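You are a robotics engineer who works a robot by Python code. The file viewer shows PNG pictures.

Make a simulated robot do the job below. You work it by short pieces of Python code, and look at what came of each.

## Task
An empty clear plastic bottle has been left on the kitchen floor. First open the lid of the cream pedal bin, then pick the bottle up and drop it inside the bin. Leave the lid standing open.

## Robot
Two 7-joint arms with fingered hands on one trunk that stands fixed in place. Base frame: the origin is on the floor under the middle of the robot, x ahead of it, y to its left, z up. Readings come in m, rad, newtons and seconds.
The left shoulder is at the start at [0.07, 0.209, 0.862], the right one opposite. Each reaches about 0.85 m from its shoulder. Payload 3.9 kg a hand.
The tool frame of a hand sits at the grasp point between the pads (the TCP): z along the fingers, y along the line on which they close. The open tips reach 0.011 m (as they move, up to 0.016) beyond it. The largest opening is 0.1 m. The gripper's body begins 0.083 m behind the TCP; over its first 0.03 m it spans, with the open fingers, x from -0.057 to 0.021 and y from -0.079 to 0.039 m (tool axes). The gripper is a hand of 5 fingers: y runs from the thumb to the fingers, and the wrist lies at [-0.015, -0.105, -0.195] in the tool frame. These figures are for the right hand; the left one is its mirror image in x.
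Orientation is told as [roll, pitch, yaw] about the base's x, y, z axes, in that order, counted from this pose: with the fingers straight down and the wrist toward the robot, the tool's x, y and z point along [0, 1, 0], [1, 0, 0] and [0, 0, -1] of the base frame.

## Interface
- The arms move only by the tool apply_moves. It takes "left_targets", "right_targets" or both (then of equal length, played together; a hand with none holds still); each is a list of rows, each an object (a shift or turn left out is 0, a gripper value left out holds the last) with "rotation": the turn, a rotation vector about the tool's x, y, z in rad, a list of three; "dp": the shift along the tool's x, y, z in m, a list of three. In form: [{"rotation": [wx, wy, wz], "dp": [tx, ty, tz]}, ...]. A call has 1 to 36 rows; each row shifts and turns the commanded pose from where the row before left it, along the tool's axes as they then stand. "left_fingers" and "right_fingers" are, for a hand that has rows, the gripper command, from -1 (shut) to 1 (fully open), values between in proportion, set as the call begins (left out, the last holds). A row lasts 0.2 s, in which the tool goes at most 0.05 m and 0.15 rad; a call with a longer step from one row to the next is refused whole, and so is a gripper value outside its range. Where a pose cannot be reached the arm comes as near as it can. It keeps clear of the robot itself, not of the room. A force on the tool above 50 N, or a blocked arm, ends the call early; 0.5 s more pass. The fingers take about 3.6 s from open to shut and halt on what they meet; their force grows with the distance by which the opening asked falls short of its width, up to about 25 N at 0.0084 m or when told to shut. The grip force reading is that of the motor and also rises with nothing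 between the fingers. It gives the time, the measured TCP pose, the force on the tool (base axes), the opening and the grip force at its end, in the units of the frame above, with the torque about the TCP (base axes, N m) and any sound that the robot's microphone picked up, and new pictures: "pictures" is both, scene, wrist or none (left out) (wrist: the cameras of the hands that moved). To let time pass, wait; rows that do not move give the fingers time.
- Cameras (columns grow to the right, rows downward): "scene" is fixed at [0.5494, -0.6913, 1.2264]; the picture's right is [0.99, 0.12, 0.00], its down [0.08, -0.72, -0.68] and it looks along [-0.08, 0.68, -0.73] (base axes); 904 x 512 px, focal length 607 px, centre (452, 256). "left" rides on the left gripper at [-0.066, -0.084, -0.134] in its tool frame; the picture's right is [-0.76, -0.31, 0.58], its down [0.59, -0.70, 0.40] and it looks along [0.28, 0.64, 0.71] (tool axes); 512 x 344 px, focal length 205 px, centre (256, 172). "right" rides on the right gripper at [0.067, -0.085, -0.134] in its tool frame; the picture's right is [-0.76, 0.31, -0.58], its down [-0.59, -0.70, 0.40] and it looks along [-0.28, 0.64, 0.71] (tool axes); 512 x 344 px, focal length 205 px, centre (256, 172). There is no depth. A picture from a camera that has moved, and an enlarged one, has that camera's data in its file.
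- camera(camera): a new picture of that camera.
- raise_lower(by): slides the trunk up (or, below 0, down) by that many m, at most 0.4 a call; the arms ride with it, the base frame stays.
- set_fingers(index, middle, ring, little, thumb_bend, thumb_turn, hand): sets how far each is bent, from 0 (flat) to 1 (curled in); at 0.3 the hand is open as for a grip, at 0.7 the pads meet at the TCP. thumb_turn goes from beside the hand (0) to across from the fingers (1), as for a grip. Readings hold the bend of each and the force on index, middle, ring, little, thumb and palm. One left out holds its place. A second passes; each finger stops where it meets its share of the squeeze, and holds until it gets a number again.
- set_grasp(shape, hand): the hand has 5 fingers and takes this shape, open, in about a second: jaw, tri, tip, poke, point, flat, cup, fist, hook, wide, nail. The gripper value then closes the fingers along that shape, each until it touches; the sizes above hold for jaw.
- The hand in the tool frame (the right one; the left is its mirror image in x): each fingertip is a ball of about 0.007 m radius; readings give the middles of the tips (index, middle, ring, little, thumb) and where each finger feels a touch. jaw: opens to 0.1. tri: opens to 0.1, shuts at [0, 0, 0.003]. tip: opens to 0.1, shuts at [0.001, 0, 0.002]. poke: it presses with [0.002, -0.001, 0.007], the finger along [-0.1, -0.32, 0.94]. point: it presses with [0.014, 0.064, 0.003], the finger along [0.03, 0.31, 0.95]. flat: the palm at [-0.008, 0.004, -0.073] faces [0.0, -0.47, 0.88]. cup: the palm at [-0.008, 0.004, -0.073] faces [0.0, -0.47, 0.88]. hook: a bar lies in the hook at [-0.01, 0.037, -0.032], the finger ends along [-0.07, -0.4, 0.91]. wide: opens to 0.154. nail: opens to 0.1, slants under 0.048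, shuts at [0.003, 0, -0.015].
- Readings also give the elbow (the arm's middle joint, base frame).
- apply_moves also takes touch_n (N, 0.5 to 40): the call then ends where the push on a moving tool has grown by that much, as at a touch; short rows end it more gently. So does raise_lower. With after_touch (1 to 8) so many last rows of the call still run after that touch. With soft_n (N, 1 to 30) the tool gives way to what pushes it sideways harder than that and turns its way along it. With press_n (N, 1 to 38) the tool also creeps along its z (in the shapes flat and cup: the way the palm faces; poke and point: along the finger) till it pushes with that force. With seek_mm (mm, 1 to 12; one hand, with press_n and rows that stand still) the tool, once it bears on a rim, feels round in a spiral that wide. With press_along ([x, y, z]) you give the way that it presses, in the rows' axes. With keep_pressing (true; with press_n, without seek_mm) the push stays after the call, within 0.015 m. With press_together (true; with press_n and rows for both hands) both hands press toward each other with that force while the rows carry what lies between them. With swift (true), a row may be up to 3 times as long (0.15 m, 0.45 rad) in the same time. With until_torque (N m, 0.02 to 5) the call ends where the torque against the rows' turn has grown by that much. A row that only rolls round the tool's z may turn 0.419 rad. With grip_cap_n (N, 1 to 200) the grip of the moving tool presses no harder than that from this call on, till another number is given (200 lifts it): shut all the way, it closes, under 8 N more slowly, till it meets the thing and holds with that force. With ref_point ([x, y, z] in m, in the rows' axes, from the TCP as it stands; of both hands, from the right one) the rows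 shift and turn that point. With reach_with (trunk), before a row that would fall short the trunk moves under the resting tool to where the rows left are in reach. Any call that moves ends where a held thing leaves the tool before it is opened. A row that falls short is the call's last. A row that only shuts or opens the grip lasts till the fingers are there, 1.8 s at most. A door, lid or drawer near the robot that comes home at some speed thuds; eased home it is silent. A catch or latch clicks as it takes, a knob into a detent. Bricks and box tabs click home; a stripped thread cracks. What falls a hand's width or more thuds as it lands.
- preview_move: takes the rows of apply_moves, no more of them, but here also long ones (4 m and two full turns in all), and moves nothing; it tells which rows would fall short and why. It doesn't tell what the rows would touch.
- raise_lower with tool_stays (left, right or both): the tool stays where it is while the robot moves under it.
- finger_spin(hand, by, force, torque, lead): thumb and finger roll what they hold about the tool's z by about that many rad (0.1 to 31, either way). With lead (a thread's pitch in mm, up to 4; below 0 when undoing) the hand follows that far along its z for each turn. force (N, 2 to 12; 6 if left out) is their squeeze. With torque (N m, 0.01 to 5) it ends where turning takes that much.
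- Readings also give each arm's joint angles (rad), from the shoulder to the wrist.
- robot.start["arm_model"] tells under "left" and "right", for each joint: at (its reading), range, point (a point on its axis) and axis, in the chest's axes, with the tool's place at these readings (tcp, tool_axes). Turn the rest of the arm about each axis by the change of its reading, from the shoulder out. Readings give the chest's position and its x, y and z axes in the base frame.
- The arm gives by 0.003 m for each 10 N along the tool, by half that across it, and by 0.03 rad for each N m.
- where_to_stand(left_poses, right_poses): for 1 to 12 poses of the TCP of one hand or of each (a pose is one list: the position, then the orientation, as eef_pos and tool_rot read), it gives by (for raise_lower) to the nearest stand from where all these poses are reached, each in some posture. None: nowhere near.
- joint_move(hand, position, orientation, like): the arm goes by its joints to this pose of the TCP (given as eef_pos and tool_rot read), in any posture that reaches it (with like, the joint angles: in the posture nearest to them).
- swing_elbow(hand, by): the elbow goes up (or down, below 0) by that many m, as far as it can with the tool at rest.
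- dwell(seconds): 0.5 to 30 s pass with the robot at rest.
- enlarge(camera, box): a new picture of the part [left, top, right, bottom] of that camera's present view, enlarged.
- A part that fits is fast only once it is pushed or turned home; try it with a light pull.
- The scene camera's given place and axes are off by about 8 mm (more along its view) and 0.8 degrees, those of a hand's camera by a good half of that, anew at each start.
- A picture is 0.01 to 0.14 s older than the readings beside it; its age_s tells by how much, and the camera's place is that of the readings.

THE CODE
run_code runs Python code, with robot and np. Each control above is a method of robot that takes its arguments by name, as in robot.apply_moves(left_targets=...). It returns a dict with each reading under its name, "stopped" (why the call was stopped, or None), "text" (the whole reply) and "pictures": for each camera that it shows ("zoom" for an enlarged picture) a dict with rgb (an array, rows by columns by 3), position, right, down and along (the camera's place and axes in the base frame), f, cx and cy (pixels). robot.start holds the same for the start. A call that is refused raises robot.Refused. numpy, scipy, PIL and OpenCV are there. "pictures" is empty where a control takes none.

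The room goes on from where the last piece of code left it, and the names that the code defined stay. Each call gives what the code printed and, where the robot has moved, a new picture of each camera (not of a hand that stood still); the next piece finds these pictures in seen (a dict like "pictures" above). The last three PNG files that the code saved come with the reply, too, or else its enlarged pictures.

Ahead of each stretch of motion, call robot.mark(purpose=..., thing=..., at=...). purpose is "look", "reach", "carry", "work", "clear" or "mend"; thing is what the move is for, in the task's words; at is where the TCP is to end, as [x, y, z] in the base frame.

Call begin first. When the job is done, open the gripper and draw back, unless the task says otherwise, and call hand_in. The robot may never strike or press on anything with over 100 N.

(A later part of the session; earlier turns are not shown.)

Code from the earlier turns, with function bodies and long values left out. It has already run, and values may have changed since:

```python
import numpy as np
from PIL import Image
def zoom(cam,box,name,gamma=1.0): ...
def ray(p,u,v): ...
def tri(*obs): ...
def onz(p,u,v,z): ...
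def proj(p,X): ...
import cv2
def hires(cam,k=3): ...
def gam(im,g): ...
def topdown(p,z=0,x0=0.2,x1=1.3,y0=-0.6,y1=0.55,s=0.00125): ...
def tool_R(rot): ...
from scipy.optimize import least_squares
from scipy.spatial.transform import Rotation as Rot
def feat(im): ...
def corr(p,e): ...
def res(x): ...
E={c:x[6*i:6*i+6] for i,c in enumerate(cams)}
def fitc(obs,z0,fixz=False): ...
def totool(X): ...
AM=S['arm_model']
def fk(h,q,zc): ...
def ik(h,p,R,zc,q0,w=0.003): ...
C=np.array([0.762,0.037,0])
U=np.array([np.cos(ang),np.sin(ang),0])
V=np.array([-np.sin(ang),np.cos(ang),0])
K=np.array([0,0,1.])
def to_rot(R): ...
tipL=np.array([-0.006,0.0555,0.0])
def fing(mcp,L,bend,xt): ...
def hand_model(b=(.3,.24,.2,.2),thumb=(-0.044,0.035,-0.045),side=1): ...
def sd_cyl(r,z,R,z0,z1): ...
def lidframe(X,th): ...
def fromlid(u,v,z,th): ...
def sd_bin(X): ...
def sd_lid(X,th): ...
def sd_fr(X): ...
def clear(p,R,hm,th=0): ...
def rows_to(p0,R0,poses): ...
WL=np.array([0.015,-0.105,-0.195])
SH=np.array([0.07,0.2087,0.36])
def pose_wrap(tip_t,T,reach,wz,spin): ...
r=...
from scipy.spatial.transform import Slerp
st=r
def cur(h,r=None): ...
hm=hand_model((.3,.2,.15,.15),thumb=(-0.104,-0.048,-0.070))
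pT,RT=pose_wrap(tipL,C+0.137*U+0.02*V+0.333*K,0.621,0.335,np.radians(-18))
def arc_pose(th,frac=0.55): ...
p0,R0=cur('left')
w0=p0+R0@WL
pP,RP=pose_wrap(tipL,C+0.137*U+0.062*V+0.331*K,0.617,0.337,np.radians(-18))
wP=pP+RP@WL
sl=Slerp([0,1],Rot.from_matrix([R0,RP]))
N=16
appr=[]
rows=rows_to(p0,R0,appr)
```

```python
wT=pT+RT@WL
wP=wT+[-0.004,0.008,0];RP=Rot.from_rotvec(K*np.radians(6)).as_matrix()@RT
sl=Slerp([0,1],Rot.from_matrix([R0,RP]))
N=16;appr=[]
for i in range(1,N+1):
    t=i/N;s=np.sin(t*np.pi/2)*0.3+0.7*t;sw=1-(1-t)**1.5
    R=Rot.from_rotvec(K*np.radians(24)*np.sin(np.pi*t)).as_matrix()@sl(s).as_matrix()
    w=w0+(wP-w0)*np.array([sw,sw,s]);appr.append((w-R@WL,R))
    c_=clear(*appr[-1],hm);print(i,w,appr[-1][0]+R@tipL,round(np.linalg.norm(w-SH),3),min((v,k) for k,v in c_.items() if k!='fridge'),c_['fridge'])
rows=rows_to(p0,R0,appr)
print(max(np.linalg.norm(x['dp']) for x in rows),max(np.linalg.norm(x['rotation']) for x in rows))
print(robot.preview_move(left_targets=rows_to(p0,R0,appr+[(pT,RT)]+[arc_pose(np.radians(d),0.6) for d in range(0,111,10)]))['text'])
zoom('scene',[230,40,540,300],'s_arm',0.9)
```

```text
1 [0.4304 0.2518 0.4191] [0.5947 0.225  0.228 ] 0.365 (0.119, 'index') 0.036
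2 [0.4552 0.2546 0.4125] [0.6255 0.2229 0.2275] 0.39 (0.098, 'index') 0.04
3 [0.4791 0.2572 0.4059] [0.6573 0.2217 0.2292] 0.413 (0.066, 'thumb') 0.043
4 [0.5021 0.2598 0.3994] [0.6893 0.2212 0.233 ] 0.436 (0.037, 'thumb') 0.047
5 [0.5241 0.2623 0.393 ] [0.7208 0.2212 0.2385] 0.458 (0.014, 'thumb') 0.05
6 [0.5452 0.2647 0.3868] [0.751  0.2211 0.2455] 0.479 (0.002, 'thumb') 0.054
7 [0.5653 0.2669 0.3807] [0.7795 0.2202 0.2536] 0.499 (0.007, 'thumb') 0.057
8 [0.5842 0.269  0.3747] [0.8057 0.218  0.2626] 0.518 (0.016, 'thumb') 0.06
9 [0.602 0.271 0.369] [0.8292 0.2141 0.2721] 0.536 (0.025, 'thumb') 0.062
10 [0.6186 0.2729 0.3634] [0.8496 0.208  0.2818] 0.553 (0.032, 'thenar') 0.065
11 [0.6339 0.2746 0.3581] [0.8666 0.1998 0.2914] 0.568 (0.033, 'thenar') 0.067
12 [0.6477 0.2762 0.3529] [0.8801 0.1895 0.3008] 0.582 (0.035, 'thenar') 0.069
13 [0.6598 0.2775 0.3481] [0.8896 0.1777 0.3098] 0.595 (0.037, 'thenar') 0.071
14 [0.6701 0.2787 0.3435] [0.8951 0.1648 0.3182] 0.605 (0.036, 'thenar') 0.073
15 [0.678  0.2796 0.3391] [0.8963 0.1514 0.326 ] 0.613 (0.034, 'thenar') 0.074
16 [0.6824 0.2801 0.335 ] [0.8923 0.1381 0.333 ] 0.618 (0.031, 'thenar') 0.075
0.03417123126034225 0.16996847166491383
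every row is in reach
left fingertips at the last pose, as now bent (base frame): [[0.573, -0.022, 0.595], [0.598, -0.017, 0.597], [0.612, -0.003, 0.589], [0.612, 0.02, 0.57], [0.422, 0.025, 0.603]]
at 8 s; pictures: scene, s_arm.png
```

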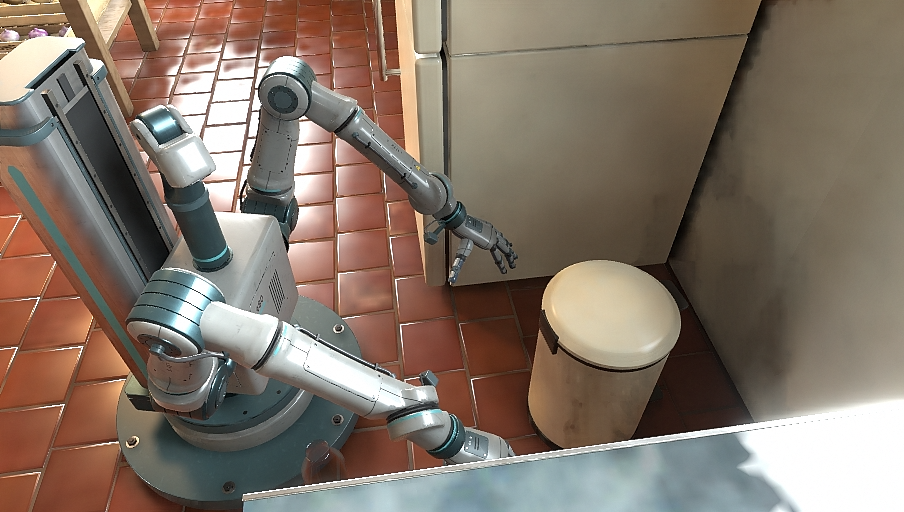

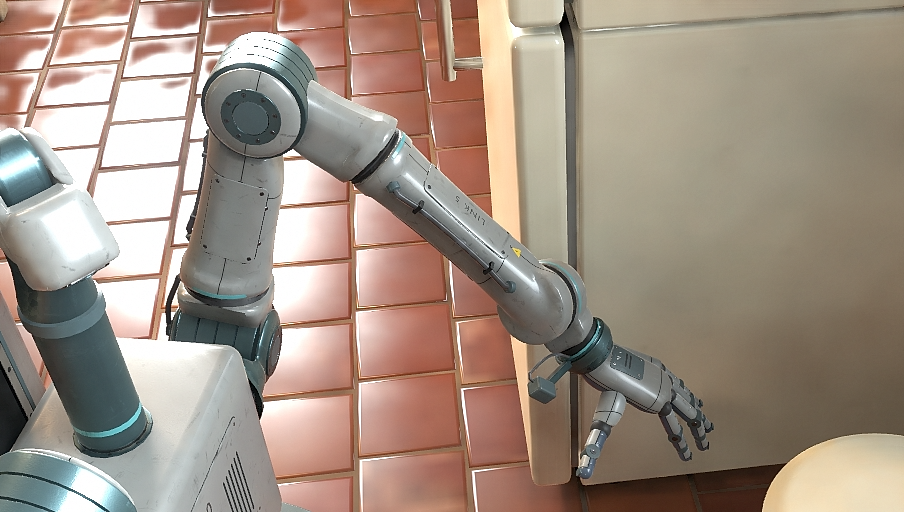

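```python
def mk(a,bump,pw,N=20):
    out=[]
    for i in range(1,N+1):
        t=i/N;s=np.sin(t*np.pi/2)*a+(1-a)*t;sw=1-(1-t)**pw
        R=Rot.from_rotvec(K*np.radians(bump)*np.sin(np.pi*t)).as_matrix()@sl(s).as_matrix()
        w=w0+(wP-w0)*np.array([sw,sw,t]);out.append((w-R@WL,R))
    return out
best=None
for a_ in (0.6,0.8,1):
  for bump in (22,25,28):
    for pw in (1.2,1.4):
        A=mk(a_,bump,pw);cl=min(min(clear(*x,hm).values()) for x in A);mr=max(np.linalg.norm(x['rotation']) for x in rows_to(p0,R0,A))
        print(a_,bump,pw,cl,round(mr,3))
        if cl>=0.025 and mr<0.149 and (best is None or bump<best[0]): best=(bump,A)
appr=best[1]
def go(h,poses,start=None,**kw):
    global st
    p,R=start or CMD[h]
    st=robot.apply_moves(**{h+'_targets':rows_to(p,R,poses)},**kw)
    CMD[h]=poses[-1] if not st['stopped'] else cur(h)
    pm,Rm=cur(h)
    print('stopped',st['stopped'],'pos',pm,'err',pm-poses[-1][0],np.degrees(Rot.from_matrix(Rm@poses[-1][1].T).as_rotvec()).round(1),'F',st[h+'_ft_force'],'fing',st[h+'_finger forces'],'elbow',st[h+'_elbow'],'q',st[h+'_joint angles'],'chest',st['chest position'])
    return st
CMD={'left':(p0,R0),'right':cur('right')}
go('left',appr[:10])
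```

```text
0.6 22 1.2 0.021 0.146
0.6 22 1.4 0.015 0.146
0.6 25 1.2 0.022 0.151
0.6 25 1.4 0.016 0.151
0.6 28 1.2 0.023 0.157
0.6 28 1.4 0.017 0.157
0.8 22 1.2 0.027 0.156
0.8 22 1.4 0.022 0.156
0.8 25 1.2 0.028 0.161
0.8 25 1.4 0.022 0.161
0.8 28 1.2 0.029 0.166
0.8 28 1.4 0.022 0.166
1 22 1.2 0.029 0.165
1 22 1.4 0.026 0.165
1 25 1.2 0.031 0.17
1 25 1.4 0.026 0.17
1 28 1.2 0.031 0.175
1 28 1.4 0.026 0.175
Traceback (most recent call last):
  File "code19", line 16, in <module>
    appr=best[1]
         ~~~~^^^
TypeError: 'NoneType' object is not subscriptable
at 8 s; pictures: none, as the robot has not moved
```

```python
appr=mk(0.8,22,1.2,22)
def go(h,poses,start=None,**kw):
    global st
    p,R=start or CMD[h]
    st=robot.apply_moves(**{h+'_targets':rows_to(p,R,poses)},**kw)
    CMD[h]=poses[-1] if not st['stopped'] else cur(h)
    pm,Rm=cur(h)
    print('stopped',st['stopped'],'pos',pm,'err',pm-poses[-1][0],np.degrees(Rot.from_matrix(Rm@poses[-1][1].T).as_rotvec()).round(1),'F',st[h+'_ft_force'],'fing',st[h+'_finger forces'],'elbow',st[h+'_elbow'],'q',st[h+'_joint angles'],'chest',st['chest position'])
    return st
CMD={'left':(p0,R0),'right':cur('right')}
_=go('left',appr[:11])
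```

```text
stopped stopped in row 7 (left hand): the arm was blocked; the commanded pose is now the measured one pos [0.625  0.1848 0.2488] err [-0.1187  0.0134 -0.0476] [ 28.9  10.2 -14.6] F [-0.2, 0.1, -0.3] fing [0.0, 0.0, 0.1, 0.0, 0.0, 0.0] elbow [0.2182, 0.3057, 0.6047] q [2.674, 0.353, 0.075, 1.868, 0.131, -0.066, 0.312] chest [-0.0001, -0.0002, 0.3767]
at 10 s; pictures: scene, left
```

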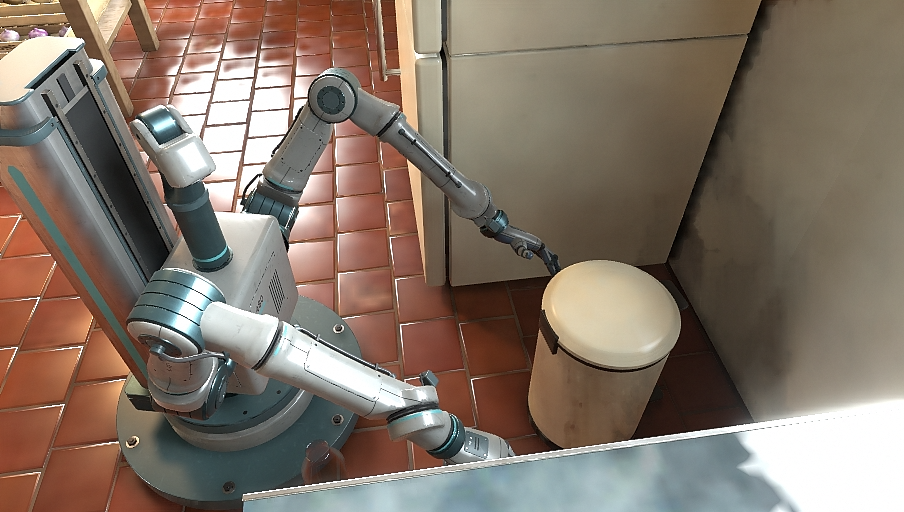

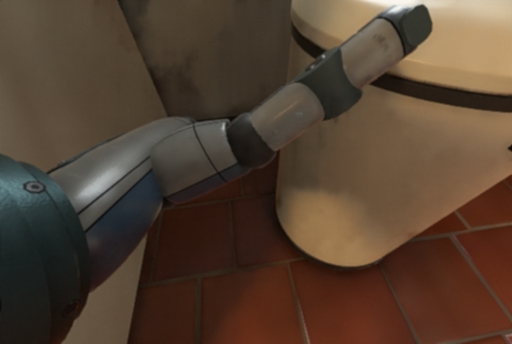

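```python
print(st['text'])
p_,R_,J=fk('left',st['left_joint angles'],0.3767);print(p_,J)
X=np.array([J[3]*(1-t)+J[5]*t for t in np.linspace(0,1,11)]);print(sd_fr(X))
print([np.linalg.norm(x[0]-cur('left')[0]).round(3) for x in appr[:8]])
zoom('scene',[290,50,530,260],'s_arm',0.8)
```

```text
time: 10.3
left_eef_pos: [0.625, 0.1848, 0.2488]
left_tool_rot: [-0.606, 0.057, 0.414]
left_ft_force: [-0.2, 0.1, -0.3]
left_torque: [0.02, -0.02, 0.01]
left_finger_gap: 0.1484
left_grasp_force: 0.0
left_shape: fingers
left_bend: [0.3, 0.2, 0.15, 0.14, 0.12, 0.06]
left_finger forces: [0.0, 0.0, 0.1, 0.0, 0.0, 0.0]
left_fingertips: [[-0.0059, 0.0551, -0.0003], [0.0112, 0.0739, -0.0015], [0.0302, 0.0774, -0.0114], [0.0479, 0.0643, -0.0285], [-0.1089, -0.0394, -0.0854]]
left_joint angles: [2.674, 0.353, 0.075, 1.868, 0.131, -0.066, 0.312]
left_elbow: [0.2182, 0.3057, 0.6047]
right_eef_pos: [0.5531, -0.2546, 0.2655]
right_tool_rot: [-0.001, 0.0, 0.001]
right_ft_force: [0.7, -1.0, -0.7]
right_torque: [0.02, 0.01, -0.02]
right_finger_gap: 0.1001
right_grasp_force: 0.0
right_shape: jaw
right_bend: [0.3, 0.3, 0.3, 0.3, 0.3, 0.98]
right_finger forces: [0.1, 0.1, 0.1, 0.1, 0.0, 0.1]
right_fingertips: [[0.0056, 0.0549, 0.0005], [-0.0114, 0.0568, 0.0039], [-0.0277, 0.0571, -0.0003], [-0.0431, 0.0532, -0.0208], [0.0008, -0.0585, 0.0033]]
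right_joint angles: [2.904, 0.188, -0.079, 1.991, -0.15, -0.302, 0.099]
right_elbow: [0.1644, -0.2634, 0.6434]
left joints allow a turn about the tool's z of: [2.967, -0.873]
the left forearm leant on something, up to 14 N
trunk travel left (down, up): [-0.018, 0.822]
chest position: [-0.0001, -0.0002, 0.3767]
chest axes: [[1.0, 0.0, 0.0002], [0.0, 1.0, 0.0003], [-0.0002, -0.0003, 1.0]]
stops so far: 1
stopped in row 7 (left hand): the arm was blocked; the commanded pose is now the measured one
[0.6254 0.184  0.2485] [[0.07   0.1395 0.3767]
 [0.07   0.2087 0.3767]
 [0.1066 0.2386 0.4491]
 [0.2187 0.3062 0.6054]
 [0.3181 0.2973 0.5551]
 [0.4872 0.2587 0.4055]
 [0.5257 0.2481 0.3676]]
[0.1534 0.1288 0.1041 0.0808 0.0608 0.0485 0.0499 0.0613 0.0729 0.0845 0.0962]
[np.float64(0.106), np.float64(0.085), np.float64(0.062), np.float64(0.037), np.float64(0.013), np.float64(0.013), np.float64(0.038), np.float64(0.062)]
at 10 s; pictures: s_arm.png
```

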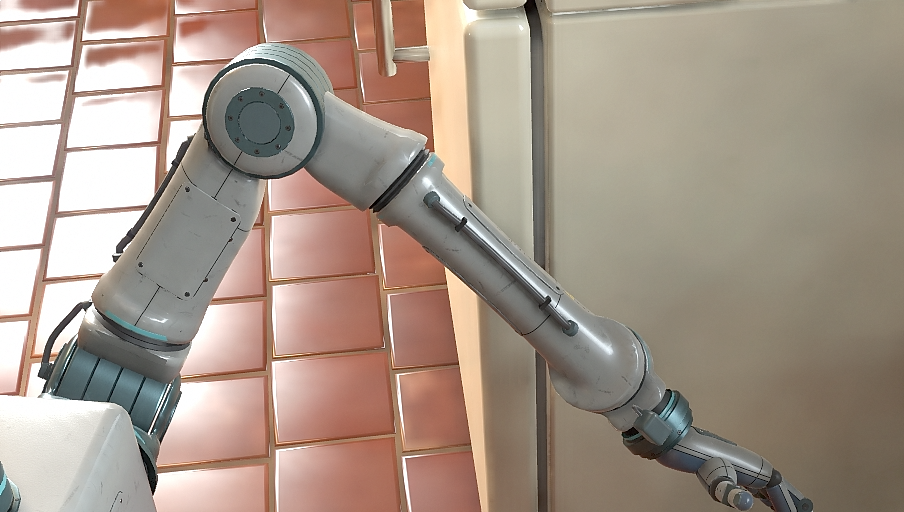

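```python
def jac(h,q,zc):
    m=AM[h];R=np.eye(3);t=np.zeros(3);A=[];Pj=[]
    for i in range(7):
        p=np.array(m['point'][i]);ax=np.array(m['axis'][i]);ax=ax/np.linalg.norm(ax)
        Pj.append(R@p+t);A.append(R@ax)
        Ri=Rot.from_rotvec(ax*(q[i]-m['at'][i])).as_matrix();t=t+R@(p-Ri@p);R=R@Ri
    e=R@np.array(m['tcp'])+t
    return e+[0,0,zc],R@np.array(m['tool_axes']).T,np.array([np.r_[np.cross(a,e-p),a] for a,p in zip(A,Pj)]).T
def sim(h,q,zc,poses,W=np.ones(7),lam=0.01,sub=2):
    q=np.array(q,float);out=[];rg=np.array(AM[h]['range'])
    for p,R in poses:
        pa_,Ra,_=jac(h,q,zc);rv=Rot.from_matrix(R@Ra.T).as_rotvec()
        for k in range(1,sub+1):
            pk=pa_+(p-pa_)*k/sub;Rk=Rot.from_rotvec(rv*k/sub).as_matrix()@Ra
            for it in range(12):
                e,Re,Jm=jac(h,q,zc);er=np.r_[pk-e,Rot.from_matrix(Rk@Re.T).as_rotvec()]
                if np.linalg.norm(er)<1e-4: break
                Jw=Jm*W;q=np.clip(q+W*(Jw.T@np.linalg.solve(Jw@Jw.T+lam**2*np.eye(6),er)),rg[:,0],rg[:,1])
        out.append(q.copy())
    return out
qs=sim('left',[2.951,0.12,-0.082,2.194,-0.143,-0.122,0.059],0.3767,appr[:5]+[cur('left')])
print(qs[-1],st['left_joint angles'],fk('left',qs[-1],.3767)[2][3])
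def armclear(q,zc,h='left'):
    J=fk(h,q,zc)[2];X=np.array([a*(1-t)+b*t for a,b in ((J[1],J[3]),(J[3],J[4]),(J[4],J[5])) for t in np.linspace(0,1,15)]);return sd_fr(X).min()
print(armclear(st['left_joint angles'],.3767))
```

```text
[ 2.6763  0.3503  0.0723  1.868   0.1282 -0.0697  0.3168] [2.674, 0.353, 0.075, 1.868, 0.131, -0.066, 0.312] [0.2182 0.3056 0.6059]
0.04112484388087383
at 10 s; pictures: none, as the robot has not moved
```

```python
hm=hand_model((.3,.2,.15,.15),thumb=(-0.109,-0.037,-0.088))
def ik_sw(h,p,R,zc,q0,sw):
    # sw: swivel angle from straight up, + toward +y
    rg=np.array(AM[h]['range']);q0=np.clip(q0,rg[:,0]+1e-3,rg[:,1]-1e-3)
    def f(q):
        a,b,J=fk(h,q,zc);return np.r_[a-p,0.3*Rot.from_matrix(b@R.T).as_rotvec(),0.1*(swivel(J)-sw)]
    s=least_squares(f,q0,bounds=(rg[:,0],rg[:,1]));return s.x,np.linalg.norm(s.fun)
def swivel(J):
    n=J[5]-J[1];n=n/np.linalg.norm(n);up=K-n*n[2];up/=np.linalg.norm(up);lf=np.cross(up,n);e=J[3]-J[1];return np.arctan2(e@lf,e@up)
qc=np.array(st['left_joint angles']);zc=0.3767
arc=[arc_pose(np.radians(d),0.6) for d in range(0,111,10)]
for k in (11,13,15,17,21):
  for sw in (-20,-35):
    qg,e=ik_sw('left',*appr[k],zc,qc+[-0.4,-.3,0,-.6,1,-.2,0],np.radians(sw))
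    path=[qc+(qg-qc)*t for t in np.linspace(0,1,21)]
    hc=min(min((v,n) for n,v in clear(*fk('left',q,zc)[:2],hm).items()) for q in path)
    ac=[armclear(q,zc) for q in path]
    qs=sim('left',qg,zc,appr[k+1:]+[(pT,RT)]+arc)
    print(k,sw,qg.round(2),round(e,4),hc,np.round(ac[:4],3),round(min(ac[4:]),3),'then',round(min(armclear(q,zc) for q in qs),3),qs[-13].round(2),qs[-1].round(2),fk('left',qs[-1],zc)[2][3])
```

```text
11 -20 [ 2.31 -0.16 -0.33  1.45  2.37 -0.75 -0.4 ] 0.0 (0.032, 'fridge') [0.041 0.042 0.043 0.044] 0.047 then 0.091 [ 1.77  0.06 -0.16  0.49  2.14 -1.06  0.29] [ 2.97 -0.1   0.03  1.97  2.65 -1.46 -1.09] [0.149  0.1794 0.6538]
11 -35 [ 2.23 -0.33 -0.54  1.45  2.51 -0.9  -0.21] 0.0 (0.019, 'fridge') [0.041 0.042 0.043 0.046] 0.049 then 0.104 [ 1.75  0.   -0.38  0.49  2.37 -1.12  0.34] [ 2.97 -0.34 -0.09  1.97  2.86 -1.66 -0.87] [0.1465 0.1158 0.6401]
13 -20 [ 2.22 -0.13 -0.34  1.31  2.45 -0.8  -0.3 ] 0.0 (0.027, 'fridge') [0.041 0.041 0.041 0.042] 0.043 then 0.094 [ 1.76  0.05 -0.21  0.49  2.2  -1.08  0.3 ] [ 2.97 -0.17 -0.01  1.97  2.72 -1.52 -1.02] [0.1485 0.1589 0.651 ]
13 -35 [ 2.14 -0.28 -0.56  1.31  2.6  -0.93 -0.12] 0.0 (0.012, 'fridge') [0.041 0.041 0.041 0.042] 0.045 then 0.107 [ 1.74 -0.01 -0.44  0.49  2.44 -1.14  0.35] [ 2.97 -0.34 -0.09  1.97  2.86 -1.66 -0.87] [0.1465 0.1157 0.6401]
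15 -20 [ 2.12 -0.1  -0.35  1.15  2.48 -0.86 -0.18] 0.0 (0.022, 'fridge') [0.041 0.04  0.039 0.039] 0.04 then 0.097 [ 1.76  0.03 -0.27  0.49  2.26 -1.09  0.31] [ 2.97 -0.24 -0.04  1.97  2.78 -1.58 -0.96] [0.1478 0.1404 0.6472]
15 -35 [ 2.05 -0.24 -0.57  1.15  2.65 -0.97 -0.02] 0.0 (0.005, 'fridge') [0.041 0.039 0.038 0.039] 0.04 then 0.11 [ 1.74 -0.02 -0.5   0.49  2.49 -1.15  0.36] [ 2.97 -0.34 -0.09  1.97  2.86 -1.66 -0.87] [0.1465 0.1157 0.6401]
17 -20 [ 2.02 -0.07 -0.36  0.97  2.47 -0.91 -0.05] 0.0 (0.016, 'fridge') [0.041 0.038 0.037 0.036] 0.037 then 0.1 [ 1.76  0.02 -0.31  0.49  2.3  -1.11  0.32] [ 2.97 -0.3  -0.07  1.97  2.83 -1.63 -0.9 ] [0.1471 0.1259 0.6433]
17 -35 [ 1.96 -0.18 -0.59  0.97  2.67 -1.01  0.09] 0.0 (-0.004, 'fridge') [0.041 0.038 0.036 0.035] 0.036 then 0.112 [ 1.73 -0.04 -0.55  0.49  2.54 -1.16  0.37] [ 2.97 -0.34 -0.09  1.97  2.86 -1.66 -0.87] [0.1465 0.1157 0.6401]
21 -20 [ 1.78  0.01 -0.36  0.55  2.37 -1.03  0.26] 0.0 (0.002, 'fridge') [0.041 0.036 0.032 0.03 ] 0.028 then 0.103 [ 1.75  0.01 -0.35  0.49  2.34 -1.11  0.33] [ 2.97 -0.34 -0.09  1.97  2.86 -1.66 -0.87] [0.1465 0.1163 0.6403]
21 -35 [ 1.75 -0.05 -0.61  0.55  2.62 -1.09  0.33] 0.0 (-0.026, 'fridge') [0.041 0.034 0.03  0.027] 0.025 then 0.114 [ 1.72 -0.05 -0.6   0.49  2.59 -1.17  0.39] [ 2.97 -0.34 -0.09  1.97  2.86 -1.66 -0.87] [0.1465 0.1157 0.6401]
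at 10 s; pictures: none, as the robot has not moved
```

```python
print('now',np.degrees(swivel(fk('left',qc,zc)[2])))
for k in (5,6,7,8,9):
  for sw in (0,-15,-25):
   for seed in ([0,-.3,0,-.2,2,-.4,-1],[0,-.3,0,-.2,-1,.5,1.5]):
    qg,e=ik_sw('left',*appr[k],zc,qc+seed,np.radians(sw))
    path=[qc+(qg-qc)*t for t in np.linspace(0,1,21)]
    hc=min(min((v,n) for n,v in clear(*fk('left',q,zc)[:2],hm).items()) for q in path)
    ac=[armclear(q,zc) for q in path]
    qs=sim('left',qg,zc,appr[k+1:]+[(pT,RT)]+arc)
    print(k,sw,qg.round(2),round(e,3),hc,np.round(ac[:5],3),'then',round(min(armclear(q,zc) for q in qs),3),qs[-13].round(2),np.abs(qs).max(0)[4:].round(2))
```

```text
now 20.01650065161765
5 0 [ 2.64  0.06 -0.1   1.85  1.7  -0.33 -0.84] 0.0 (0.041, 'thumb') [0.041 0.043 0.045 0.047 0.049] then 0.038 [ 1.76  0.18  0.28  0.49  1.67 -0.94  0.25] [2.21 0.99 1.57]
5 0 [ 2.64  0.06 -0.1   1.85 -1.61  0.33  2.14] 0.0 (0.042, 'thumb') [0.041 0.043 0.045 0.047 0.049] then 0.056 [ 1.77  0.12  0.05  0.49 -1.76  1.01  2.87] [1.79 1.09 2.88]
5 -15 [ 2.61 -0.16 -0.24  1.85  1.88 -0.55 -0.72] 0.0 (0.04, 'thumb') [0.041 0.044 0.048 0.051 0.055] then 0.066 [ 1.77  0.13  0.1   0.49  1.87 -0.99  0.26] [2.39 1.17 1.36]
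5 -15 [ 2.61 -0.16 -0.24  1.85 -1.54  0.55  2.14] 0.0 (0.042, 'thumb') [0.041 0.044 0.048 0.051 0.055] then 0.085 [ 1.77  0.07 -0.13  0.49 -1.6   1.06  2.86] [1.62 1.32 2.87]
5 -25 [ 2.56 -0.3  -0.35  1.85  1.99 -0.7  -0.63] 0.0 (0.04, 'fridge') [0.041 0.045 0.049 0.054 0.058] then 0.082 [ 1.77  0.1  -0.04  0.49  2.01 -1.03  0.27] [2.52 1.32 1.23]
5 -25 [ 2.56 -0.3  -0.35  1.85 -1.51  0.7   2.15] 0.0 (0.04, 'fridge') [0.041 0.045 0.049 0.054 0.058] then 0.095 [ 1.76  0.04 -0.25  0.49 -1.49  1.09  2.86] [1.51 1.53 2.87]
6 0 [ 2.6   0.06 -0.1   1.78  1.83 -0.36 -0.83] 0.0 (0.035, 'thumb') [0.041 0.043 0.044 0.046 0.048] then 0.043 [ 1.76  0.17  0.25  0.49  1.7  -0.95  0.25] [2.24 1.   1.54]
6 0 [ 2.6   0.06 -0.1   1.78 -1.5   0.36  2.13] 0.0 (0.039, 'index') [0.041 0.043 0.044 0.046 0.048] then 0.059 [ 1.77  0.11  0.03  0.49 -1.74  1.01  2.87] [1.77 1.1  2.87]
6 -15 [ 2.56 -0.15 -0.25  1.78  1.97 -0.58 -0.68] 0.0 (0.034, 'thumb') [0.041 0.044 0.047 0.05  0.053] then 0.071 [ 1.77  0.12  0.07  0.49  1.9  -1.    0.26] [2.42 1.2  1.33]
6 -15 [ 2.56 -0.15 -0.25  1.78 -1.46  0.58  2.17] 0.0 (0.039, 'index') [0.041 0.044 0.047 0.05  0.053] then 0.087 [ 1.77  0.07 -0.14  0.49 -1.58  1.06  2.86] [1.61 1.35 2.87]
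6 -25 [ 2.52 -0.29 -0.36  1.78  2.07 -0.72 -0.57] 0.0 (0.034, 'thumb') [0.041 0.045 0.048 0.052 0.056] then 0.086 [ 1.77  0.09 -0.07  0.49  2.05 -1.04  0.28] [2.56 1.36 1.19]
6 -25 [ 2.52 -0.29 -0.36  1.78 -1.44  0.72  2.2 ] 0.0 (0.039, 'fridge') [0.041 0.045 0.048 0.052 0.056] then 0.096 [ 1.76  0.03 -0.27  0.49 -1.47  1.09  2.86] [1.5  1.56 2.87]
7 0 [ 2.55  0.07 -0.1   1.72  1.94 -0.4  -0.82] 0.0 (0.032, 'thumb') [0.041 0.043 0.044 0.045 0.047] then 0.048 [ 1.76  0.17  0.22  0.49  1.73 -0.96  0.25] [2.26 1.01 1.51]
7 0 [ 2.55  0.07 -0.1   1.72 -1.4   0.39  2.12] 0.0 (0.034, 'index') [0.041 0.043 0.044 0.045 0.047] then 0.061 [ 1.77  0.11  0.02  0.49 -1.73  1.02  2.87] [1.76 1.11 2.87]
7 -15 [ 2.51 -0.14 -0.25  1.72  2.06 -0.6  -0.64] 0.0 (0.031, 'thumb') [0.041 0.044 0.046 0.049 0.052] then 0.075 [ 1.77  0.12  0.04  0.49  1.94 -1.01  0.27] [2.45 1.24 1.3 ]
7 -15 [ 2.51 -0.14 -0.25  1.72 -1.39  0.6   2.2 ] 0.0 (0.034, 'index') [0.041 0.044 0.046 0.049 0.052] then 0.089 [ 1.77  0.06 -0.16  0.49 -1.57  1.07  2.86] [1.59 1.38 2.87]
7 -25 [ 2.47 -0.28 -0.37  1.72  2.15 -0.73 -0.52] 0.0 (0.032, 'thumb') [0.041 0.044 0.047 0.051 0.054] then 0.088 [ 1.77  0.08 -0.1   0.49  2.09 -1.05  0.28] [2.6  1.4  1.15]
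7 -25 [ 2.47 -0.28 -0.37  1.72 -1.37  0.73  2.24] 0.0 (0.034, 'index') [0.041 0.044 0.047 0.051 0.054] then 0.097 [ 1.76  0.03 -0.29  0.49 -1.46  1.1   2.86] [1.48 1.59 2.87]
8 0 [ 2.5   0.07 -0.09  1.66  2.03 -0.43 -0.8 ] 0.0 (0.031, 'index') [0.041 0.042 0.043 0.044 0.045] then 0.051 [ 1.76  0.16  0.2   0.49  1.76 -0.97  0.25] [2.29 1.03 1.48]
8 0 [ 2.5   0.07 -0.09  1.66 -1.33  0.43  2.13] 0.0 (0.032, 'index') [0.041 0.042 0.043 0.044 0.045] then 0.063 [ 1.77  0.11  0.01  0.49 -1.72  1.02  2.87] [1.75 1.12 2.87]
8 -15 [ 2.47 -0.13 -0.26  1.66  2.14 -0.62 -0.6 ] 0.0 (0.031, 'thumb') [0.041 0.043 0.045 0.047 0.05 ] then 0.078 [ 1.77  0.11  0.    0.49  1.97 -1.02  0.27] [2.48 1.27 1.27]
8 -15 [ 2.47 -0.13 -0.26  1.66 -1.32  0.62  2.23] 0.0 (0.032, 'index') [0.041 0.043 0.045 0.047 0.05 ] then 0.09 [ 1.77  0.06 -0.18  0.49 -1.56  1.07  2.86] [1.58 1.4  2.87]
8 -25 [ 2.42 -0.26 -0.37  1.66  2.23 -0.75 -0.47] 0.0 (0.032, 'index') [0.041 0.044 0.046 0.049 0.053] then 0.09 [ 1.77  0.07 -0.14  0.49  2.12 -1.06  0.29] [2.63 1.44 1.11]
8 -25 [ 2.42 -0.26 -0.37  1.66 -1.3   0.75  2.28] 0.0 (0.032, 'index') [0.041 0.044 0.046 0.049 0.053] then 0.098 [ 1.76  0.02 -0.3   0.49 -1.44  1.1   2.86] [1.47 1.62 2.87]
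9 0 [ 2.46  0.07 -0.09  1.59  2.11 -0.47 -0.77] 0.0 (0.029, 'index') [0.041 0.042 0.042 0.043 0.044] then 0.055 [ 1.76  0.15  0.18  0.49  1.78 -0.97  0.25] [2.31 1.06 1.45]
9 0 [ 2.46  0.07 -0.09  1.59 -1.26  0.47  2.14] 0.0 (0.032, 'index') [0.041 0.042 0.042 0.043 0.044] then 0.065 [ 1.77  0.11 -0.    0.49 -1.71  1.02  2.86] [1.74 1.14 2.87]
9 -15 [ 2.42 -0.12 -0.26  1.59  2.21 -0.65 -0.56] 0.0 (0.031, 'thumb') [0.041 0.043 0.044 0.046 0.049] then 0.081 [ 1.77  0.1  -0.02  0.49  2.   -1.03  0.27] [2.51 1.31 1.24]
9 -15 [ 2.42 -0.12 -0.26  1.59 -1.26  0.65  2.25] 0.0 (0.032, 'index') [0.041 0.043 0.044 0.046 0.049] then 0.091 [ 1.76  0.05 -0.19  0.49 -1.54  1.07  2.86] [1.57 1.43 2.87]
9 -25 [ 2.38 -0.25 -0.38  1.59  2.3  -0.77 -0.43] 0.0 (0.032, 'index') [0.041 0.043 0.045 0.048 0.051] then 0.091 [ 1.77  0.06 -0.17  0.49  2.15 -1.07  0.29] [2.67 1.47 1.08]
9 -25 [ 2.38 -0.25 -0.38  1.59 -1.24  0.77  2.32] 0.0 (0.032, 'index') [0.041 0.043 0.045 0.048 0.051] then 0.099 [ 1.76  0.02 -0.32  0.49 -1.43  1.11  2.86] [1.45 1.65 2.87]
at 10 s; pictures: none, as the robot has not moved
```

```python
qg,e=ik_sw('left',*appr[8],zc,qc+[0,-.3,0,-.2,2,-.4,-1],np.radians(-25))
robot.mark(purpose='mend',thing='lid of the cream pedal bin',at=appr[8][0].round(3).tolist())
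st=robot.joint_move(hand='left',position=appr[8][0].tolist(),orientation=to_rot(appr[8][1]).tolist(),like=qg.tolist())
CMD['left']=appr[8]
def brief(r,h): print('\n'.join(l for l in r['text'].split('\n') if not l.startswith('right_' if h=='left' else 'left_')))
brief(st,'left');print(qg)
qs=sim('left',st['left_joint angles'],st['chest position'][2],appr[9:]+[(pT,RT)]+arc);print(np.round([armclear(q,zc) for q in qs],3))
```

```text
time: 13.2
left_eef_pos: [0.7045, 0.1747, 0.2778]
left_tool_rot: [-0.955, 0.113, 0.574]
left_ft_force: [1.0, 0.0, 1.0]
left_torque: [0.02, 0.01, -0.01]
left_finger_gap: 0.1484
left_grasp_force: 0.1
left_shape: fingers
left_bend: [0.3, 0.2, 0.15, 0.14, 0.12, 0.06]
left_finger forces: [0.0, 0.0, 0.0, 0.0, 0.0, 0.0]
left_fingertips: [[-0.0059, 0.0551, -0.0003], [0.0112, 0.0739, -0.0015], [0.0302, 0.0774, -0.0114], [0.0479, 0.0643, -0.0285], [-0.1089, -0.0394, -0.0854]]
left_joint angles: [2.44, -0.216, -0.335, 1.649, 2.183, -0.709, -0.504]
left_elbow: [0.2728, 0.1577, 0.5737]
trunk travel left (down, up): [-0.018, 0.822]
chest position: [-0.0002, 0.0, 0.3771]
chest axes: [[1.0, 0.0, 0.0], [0.0, 1.0, 0.0], [0.0, 0.0, 1.0]]
stops so far: 1
[ 2.4247 -0.2628 -0.3741  1.6558  2.2283 -0.7505 -0.4707]
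[0.106 0.108 0.11  0.112 0.109 0.104 0.099 0.095 0.092 0.09  0.088 0.087 0.087 0.09  0.09  0.089 0.088 0.087 0.087 0.09  0.093 0.099 0.107 0.118
 0.13  0.142]
at 13 s; pictures: scene, left
```

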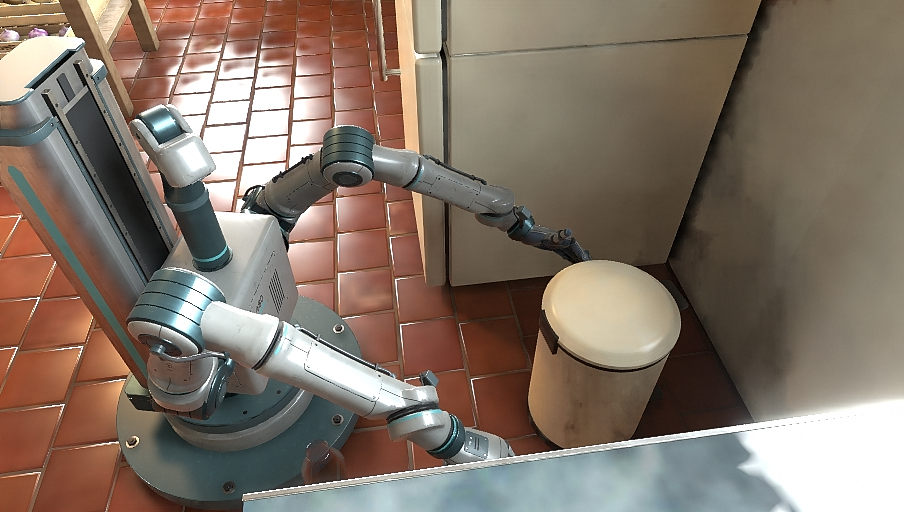

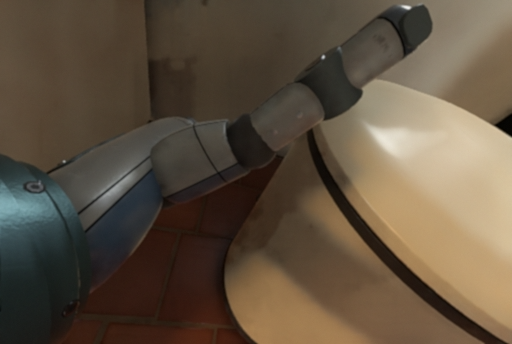

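```python
def circ(c,r,z,n=120): 
    a=np.linspace(0,2*np.pi,n);return np.stack([c[0]+r*np.cos(a),c[1]+r*np.sin(a),np.full(n,z)],-1)
def overlay(p,cam,curves,name,k=2,g=0.7):
    q=corr(p,E[cam]);im=cv2.resize(gam(p['rgb'],g),None,fx=k,fy=k,interpolation=cv2.INTER_CUBIC)
    for X,col in curves:
        X=np.atleast_2d(X);X=X[(X-q['position'])@q['along']>0.01]
        for u,v in proj(q,X)*k:
            if abs(u)<1e4 and abs(v)<1e4: cv2.circle(im,(int(u),int(v)),1 if len(X)>8 else 3,col,-1)
    Image.fromarray(im).save(name+'.png')
def lidcurves(th):
    a=np.linspace(0,2*np.pi,120)
    return [(np.array([fromlid(.125*np.cos(t),.125*np.sin(t),.356,th) for t in a]),(0,255,0)),
            (np.array([fromlid(.145,v,.353,th) for v in np.linspace(-.035,.035,20)]+[fromlid(u,v,.353,th) for u in np.linspace(.12,.145,8) for v in(-.035,.035)]),(255,0,0))]
binc=[(circ(C,.125,.3433),(0,200,255)),(circ(C,.125,.005),(0,200,255))]
overlay(seen['left'],'left',binc+lidcurves(0),'o1')
```

```text
at 13 s; pictures: o1.png
```

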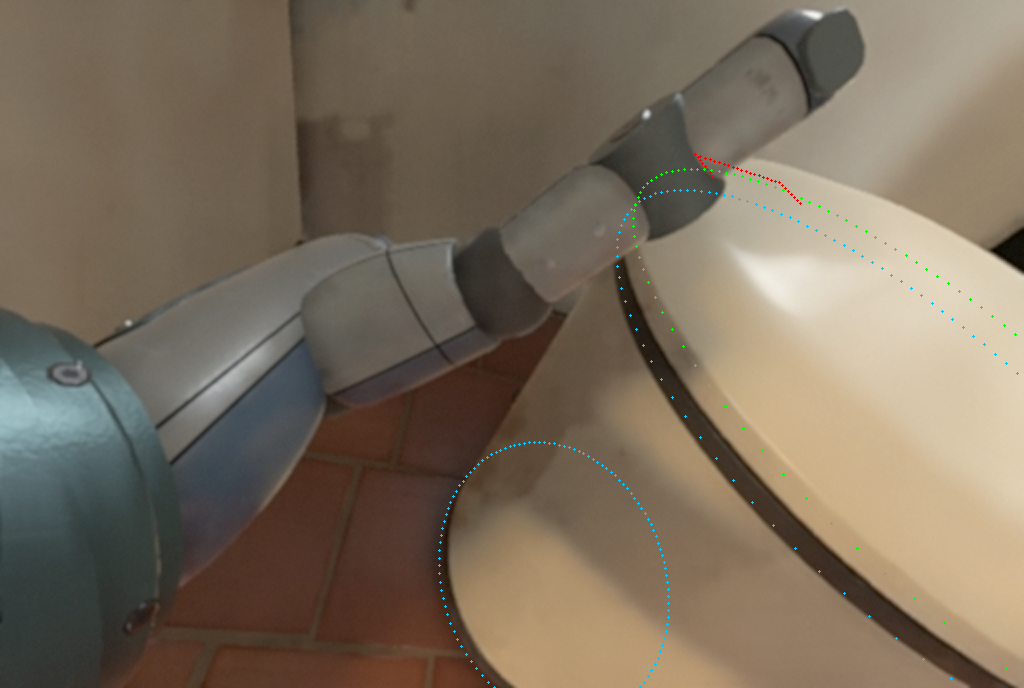

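```python
robot.mark(purpose='reach',thing='lid of the cream pedal bin',at=pT.round(3).tolist())
_=go('left',appr[9:],pictures='wrist')
def tips_w(h): p,R=cur(h);return p+np.array(st[h+'_fingertips'])@R.T
print(lidframe(tips_w('left')[0],0))
overlay(st['pictures']['left'],'left',binc+lidcurves(0)+[(tips_w('left'),(255,255,0))],'o1')
overlay(zoom('scene',[560,215,730,330],'tmp'),'scene',lidcurves(0)+[(tips_w('left'),(255,255,0))],'o2',1,0.6)
```

```text
stopped None pos [0.8395 0.1225 0.3439] err [ 0.     -0.001   0.0003] [-0.1 -0.   0.1] F [0.2, 0.0, 0.8] fing [0.0, 0.0, 0.1, 0.1, 0.1, 0.0] elbow [0.3551, 0.2424, 0.4151] q [1.805, 0.117, -0.009, 0.555, 2.019, -0.922, 0.178] chest [-0.0007, -0.0001, 0.3763]
(np.float64(0.15871490003478672), np.float64(0.041688208425009414), np.float64(0.3332698822410286))
at 16 s; pictures: scene, left, o1.png, tmp.png, o2.png
```

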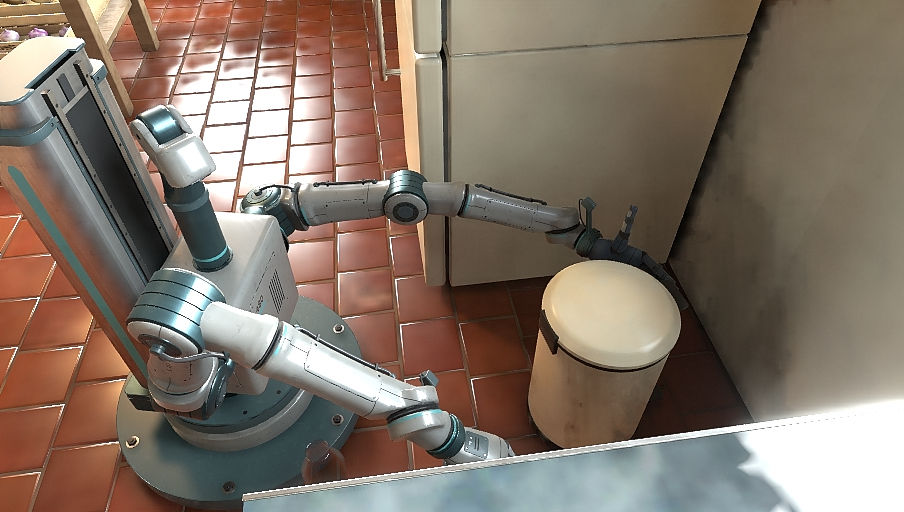

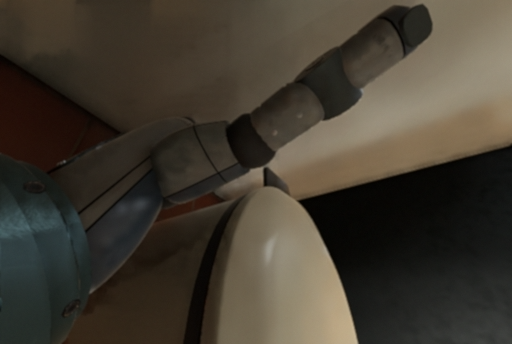

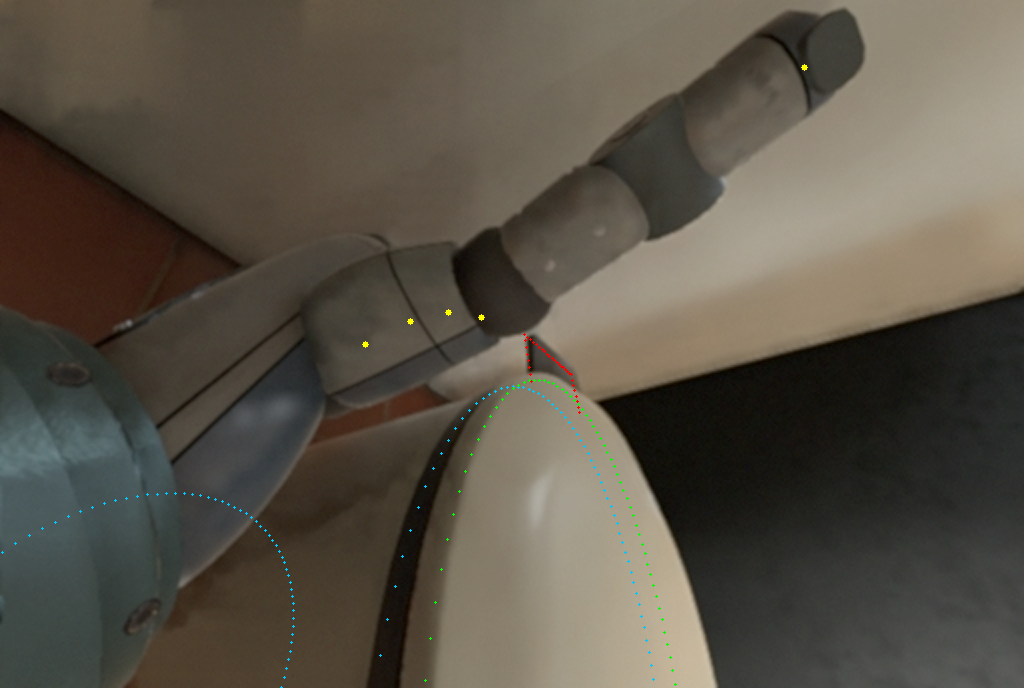

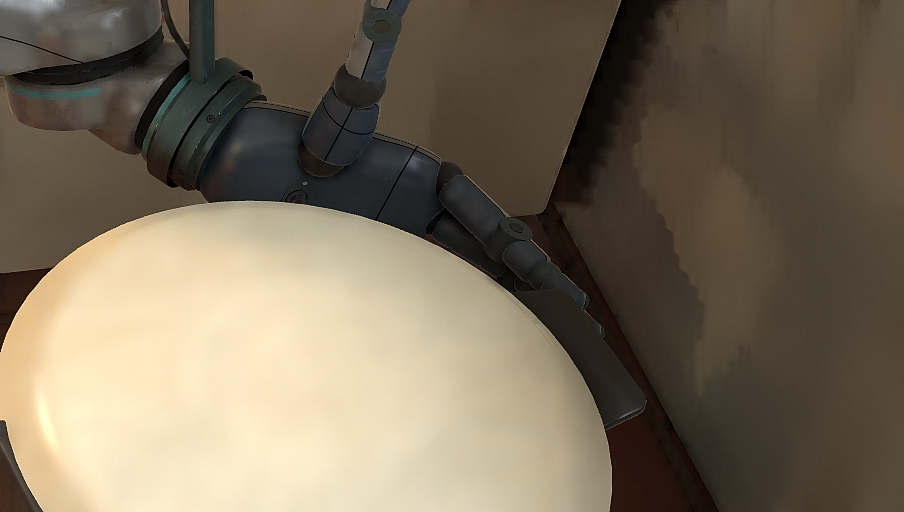

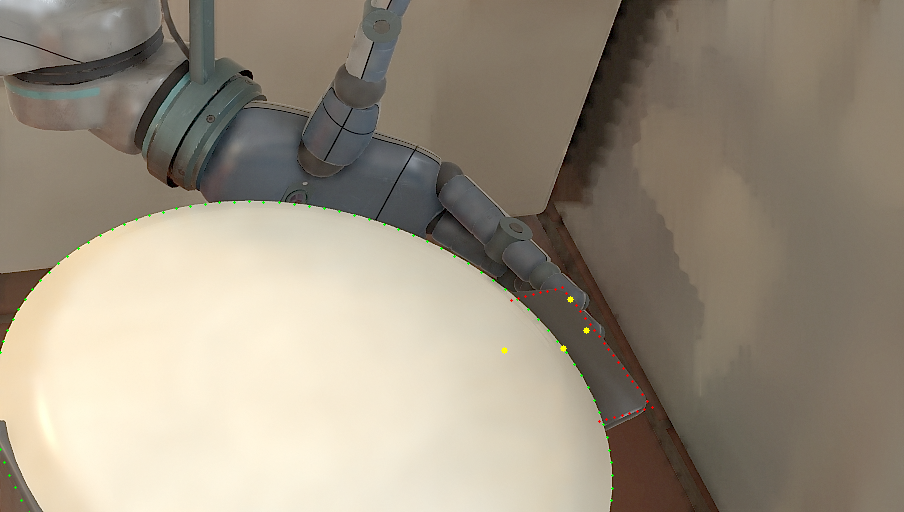

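```python
pT,RT=pose_wrap(tipL,C+0.1355*U+0.018*V+0.337*K,0.622,0.339,np.radians(-18));print(clear(pT,RT,hm))
def line(a,b,n,ease=False):
    s_=Slerp([0,1],Rot.from_matrix([a[1],b[1]]));ts=np.arange(1,n+1)/n
    if ease: ts=ts*ts*(3-2*ts)
    return [(a[0]+(b[0]-a[0])*t,s_(t).as_matrix()) for t in ts]
def arc_pose(th,frac=0.6,dn=0,dv=0,du=0):
    s=np.clip(th/np.radians(50),0,1);s=s*s*(3-2*s)
    T=fromlid(0.1355-0.005*s+du,0.018-0.008*s+dv,0.343+dn,th)
    R=Rot.from_rotvec(-V*th*frac).as_matrix()@Rot.from_rotvec(-K*np.radians(4)*s).as_matrix()@RT
    return T-R@tipL,R
A1=[arc_pose(np.radians(d)) for d in (0,1,2.5,4.5,7,10,14,18,22,26,30,34,38,42,46,49,50)]
print(robot.preview_move(left_targets=rows_to(*CMD['left'],[(pT,RT)]+A1))['text'])
qs=sim('left',st['left_joint angles'],zc,[(pT,RT)]+A1);mc=min(armclear(q,zc) for q in qs);print(mc)
assert mc>0.075
_=go('left',line(CMD['left'],(pT,RT),4),touch_n=3)
print(lidframe(tips_w('left')[0],0))
if not st['stopped'] and max(st['left_finger forces'])<0.5:
    robot.mark(purpose='work',thing='lid of the cream pedal bin',at=arc_pose(np.radians(95))[0].round(3).tolist())
    _=go('left',A1)
brief(st,'left')
overlay(zoom('scene',[480,110,780,400],'tmp'),'scene',binc+lidcurves(np.radians(50))+[(tips_w('left'),(255,255,0))],'o2',1,0.6)
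```

```text
{'wrist': 0.069, 'flange': 0.029, 'cam': 0.061, 'thenar': 0.013, 'thumb': 0.019, 'palm': 0.009, 'index': 0.003, 'middle': 0.014, 'ring': 0.012, 'little': 0.006, 'fridge': 0.084}
every row is in reach
left fingertips at the last pose, as now bent (base frame): [[0.8, 0.064, 0.537], [0.822, 0.068, 0.524], [0.829, 0.079, 0.507], [0.817, 0.096, 0.487], [0.68, 0.137, 0.621]]
0.0849018111253081
stopped None pos [0.8253 0.0984 0.3468] err [-0.0002  0.0003 -0.0008] [-0.1  0.1  0.2] F [0.2, 0.7, 0.9] fing [0.0, 0.0, 0.1, 0.0, 0.0, 0.0] elbow [0.3574, 0.2393, 0.4002] q [1.759, 0.105, 0.0, 0.459, 1.958, -1.03, 0.304] chest [-0.0007, -0.0001, 0.3763]
(np.float64(0.13507736179529217), np.float64(0.018909700638699917), np.float64(0.33606115263885933))
stopped None pos [0.747  0.0609 0.5202] err [-0.0007  0.0005 -0.0004] [-0.   0.2  0.1] F [0.6, 1.2, 0.4] fing [0.3, 0.0, 0.0, 0.1, 0.0, 0.1] elbow [0.3001, 0.2372, 0.5526] q [2.328, 0.089, 0.016, 1.026, 2.115, -1.11, -0.279] chest [-0.0007, -0.0001, 0.3766]
time: 21.8
left_eef_pos: [0.747, 0.0609, 0.5202]
left_tool_rot: [-1.54, -0.196, 0.079]
left_ft_force: [0.6, 1.2, 0.4]
left_torque: [0.0, 0.01, 0.0]
left_finger_gap: 0.1477
left_grasp_force: 0.2
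left_shape: fingers
left_bend: [0.32, 0.2, 0.15, 0.14, 0.12, 0.06]
left_finger forces: [0.3, 0.0, 0.0, 0.1, 0.0, 0.1]
left_fingertips: [[-0.006, 0.0535, 0.0005], [0.0112, 0.0739, -0.0015], [0.0302, 0.0774, -0.0114], [0.0479, 0.0643, -0.0285], [-0.1089, -0.0394, -0.0854]]
left_touch: [[-0.0128, 0.0412, -0.019], -, -, -, -]
left_joint angles: [2.328, 0.089, 0.016, 1.026, 2.115, -1.11, -0.279]
left_elbow: [0.3001, 0.2372, 0.5526]
left joints allow a turn about the tool's z of: [0.698, -1.047]
trunk travel left (down, up): [-0.018, 0.822]
chest position: [-0.0007, -0.0001, 0.3766]
chest axes: [[1.0, 0.0, -0.0001], [0.0, 1.0, 0.0], [0.0001, 0.0, 1.0]]
stops so far: 1
at 22 s; pictures: scene, left, tmp.png, o2.png
```

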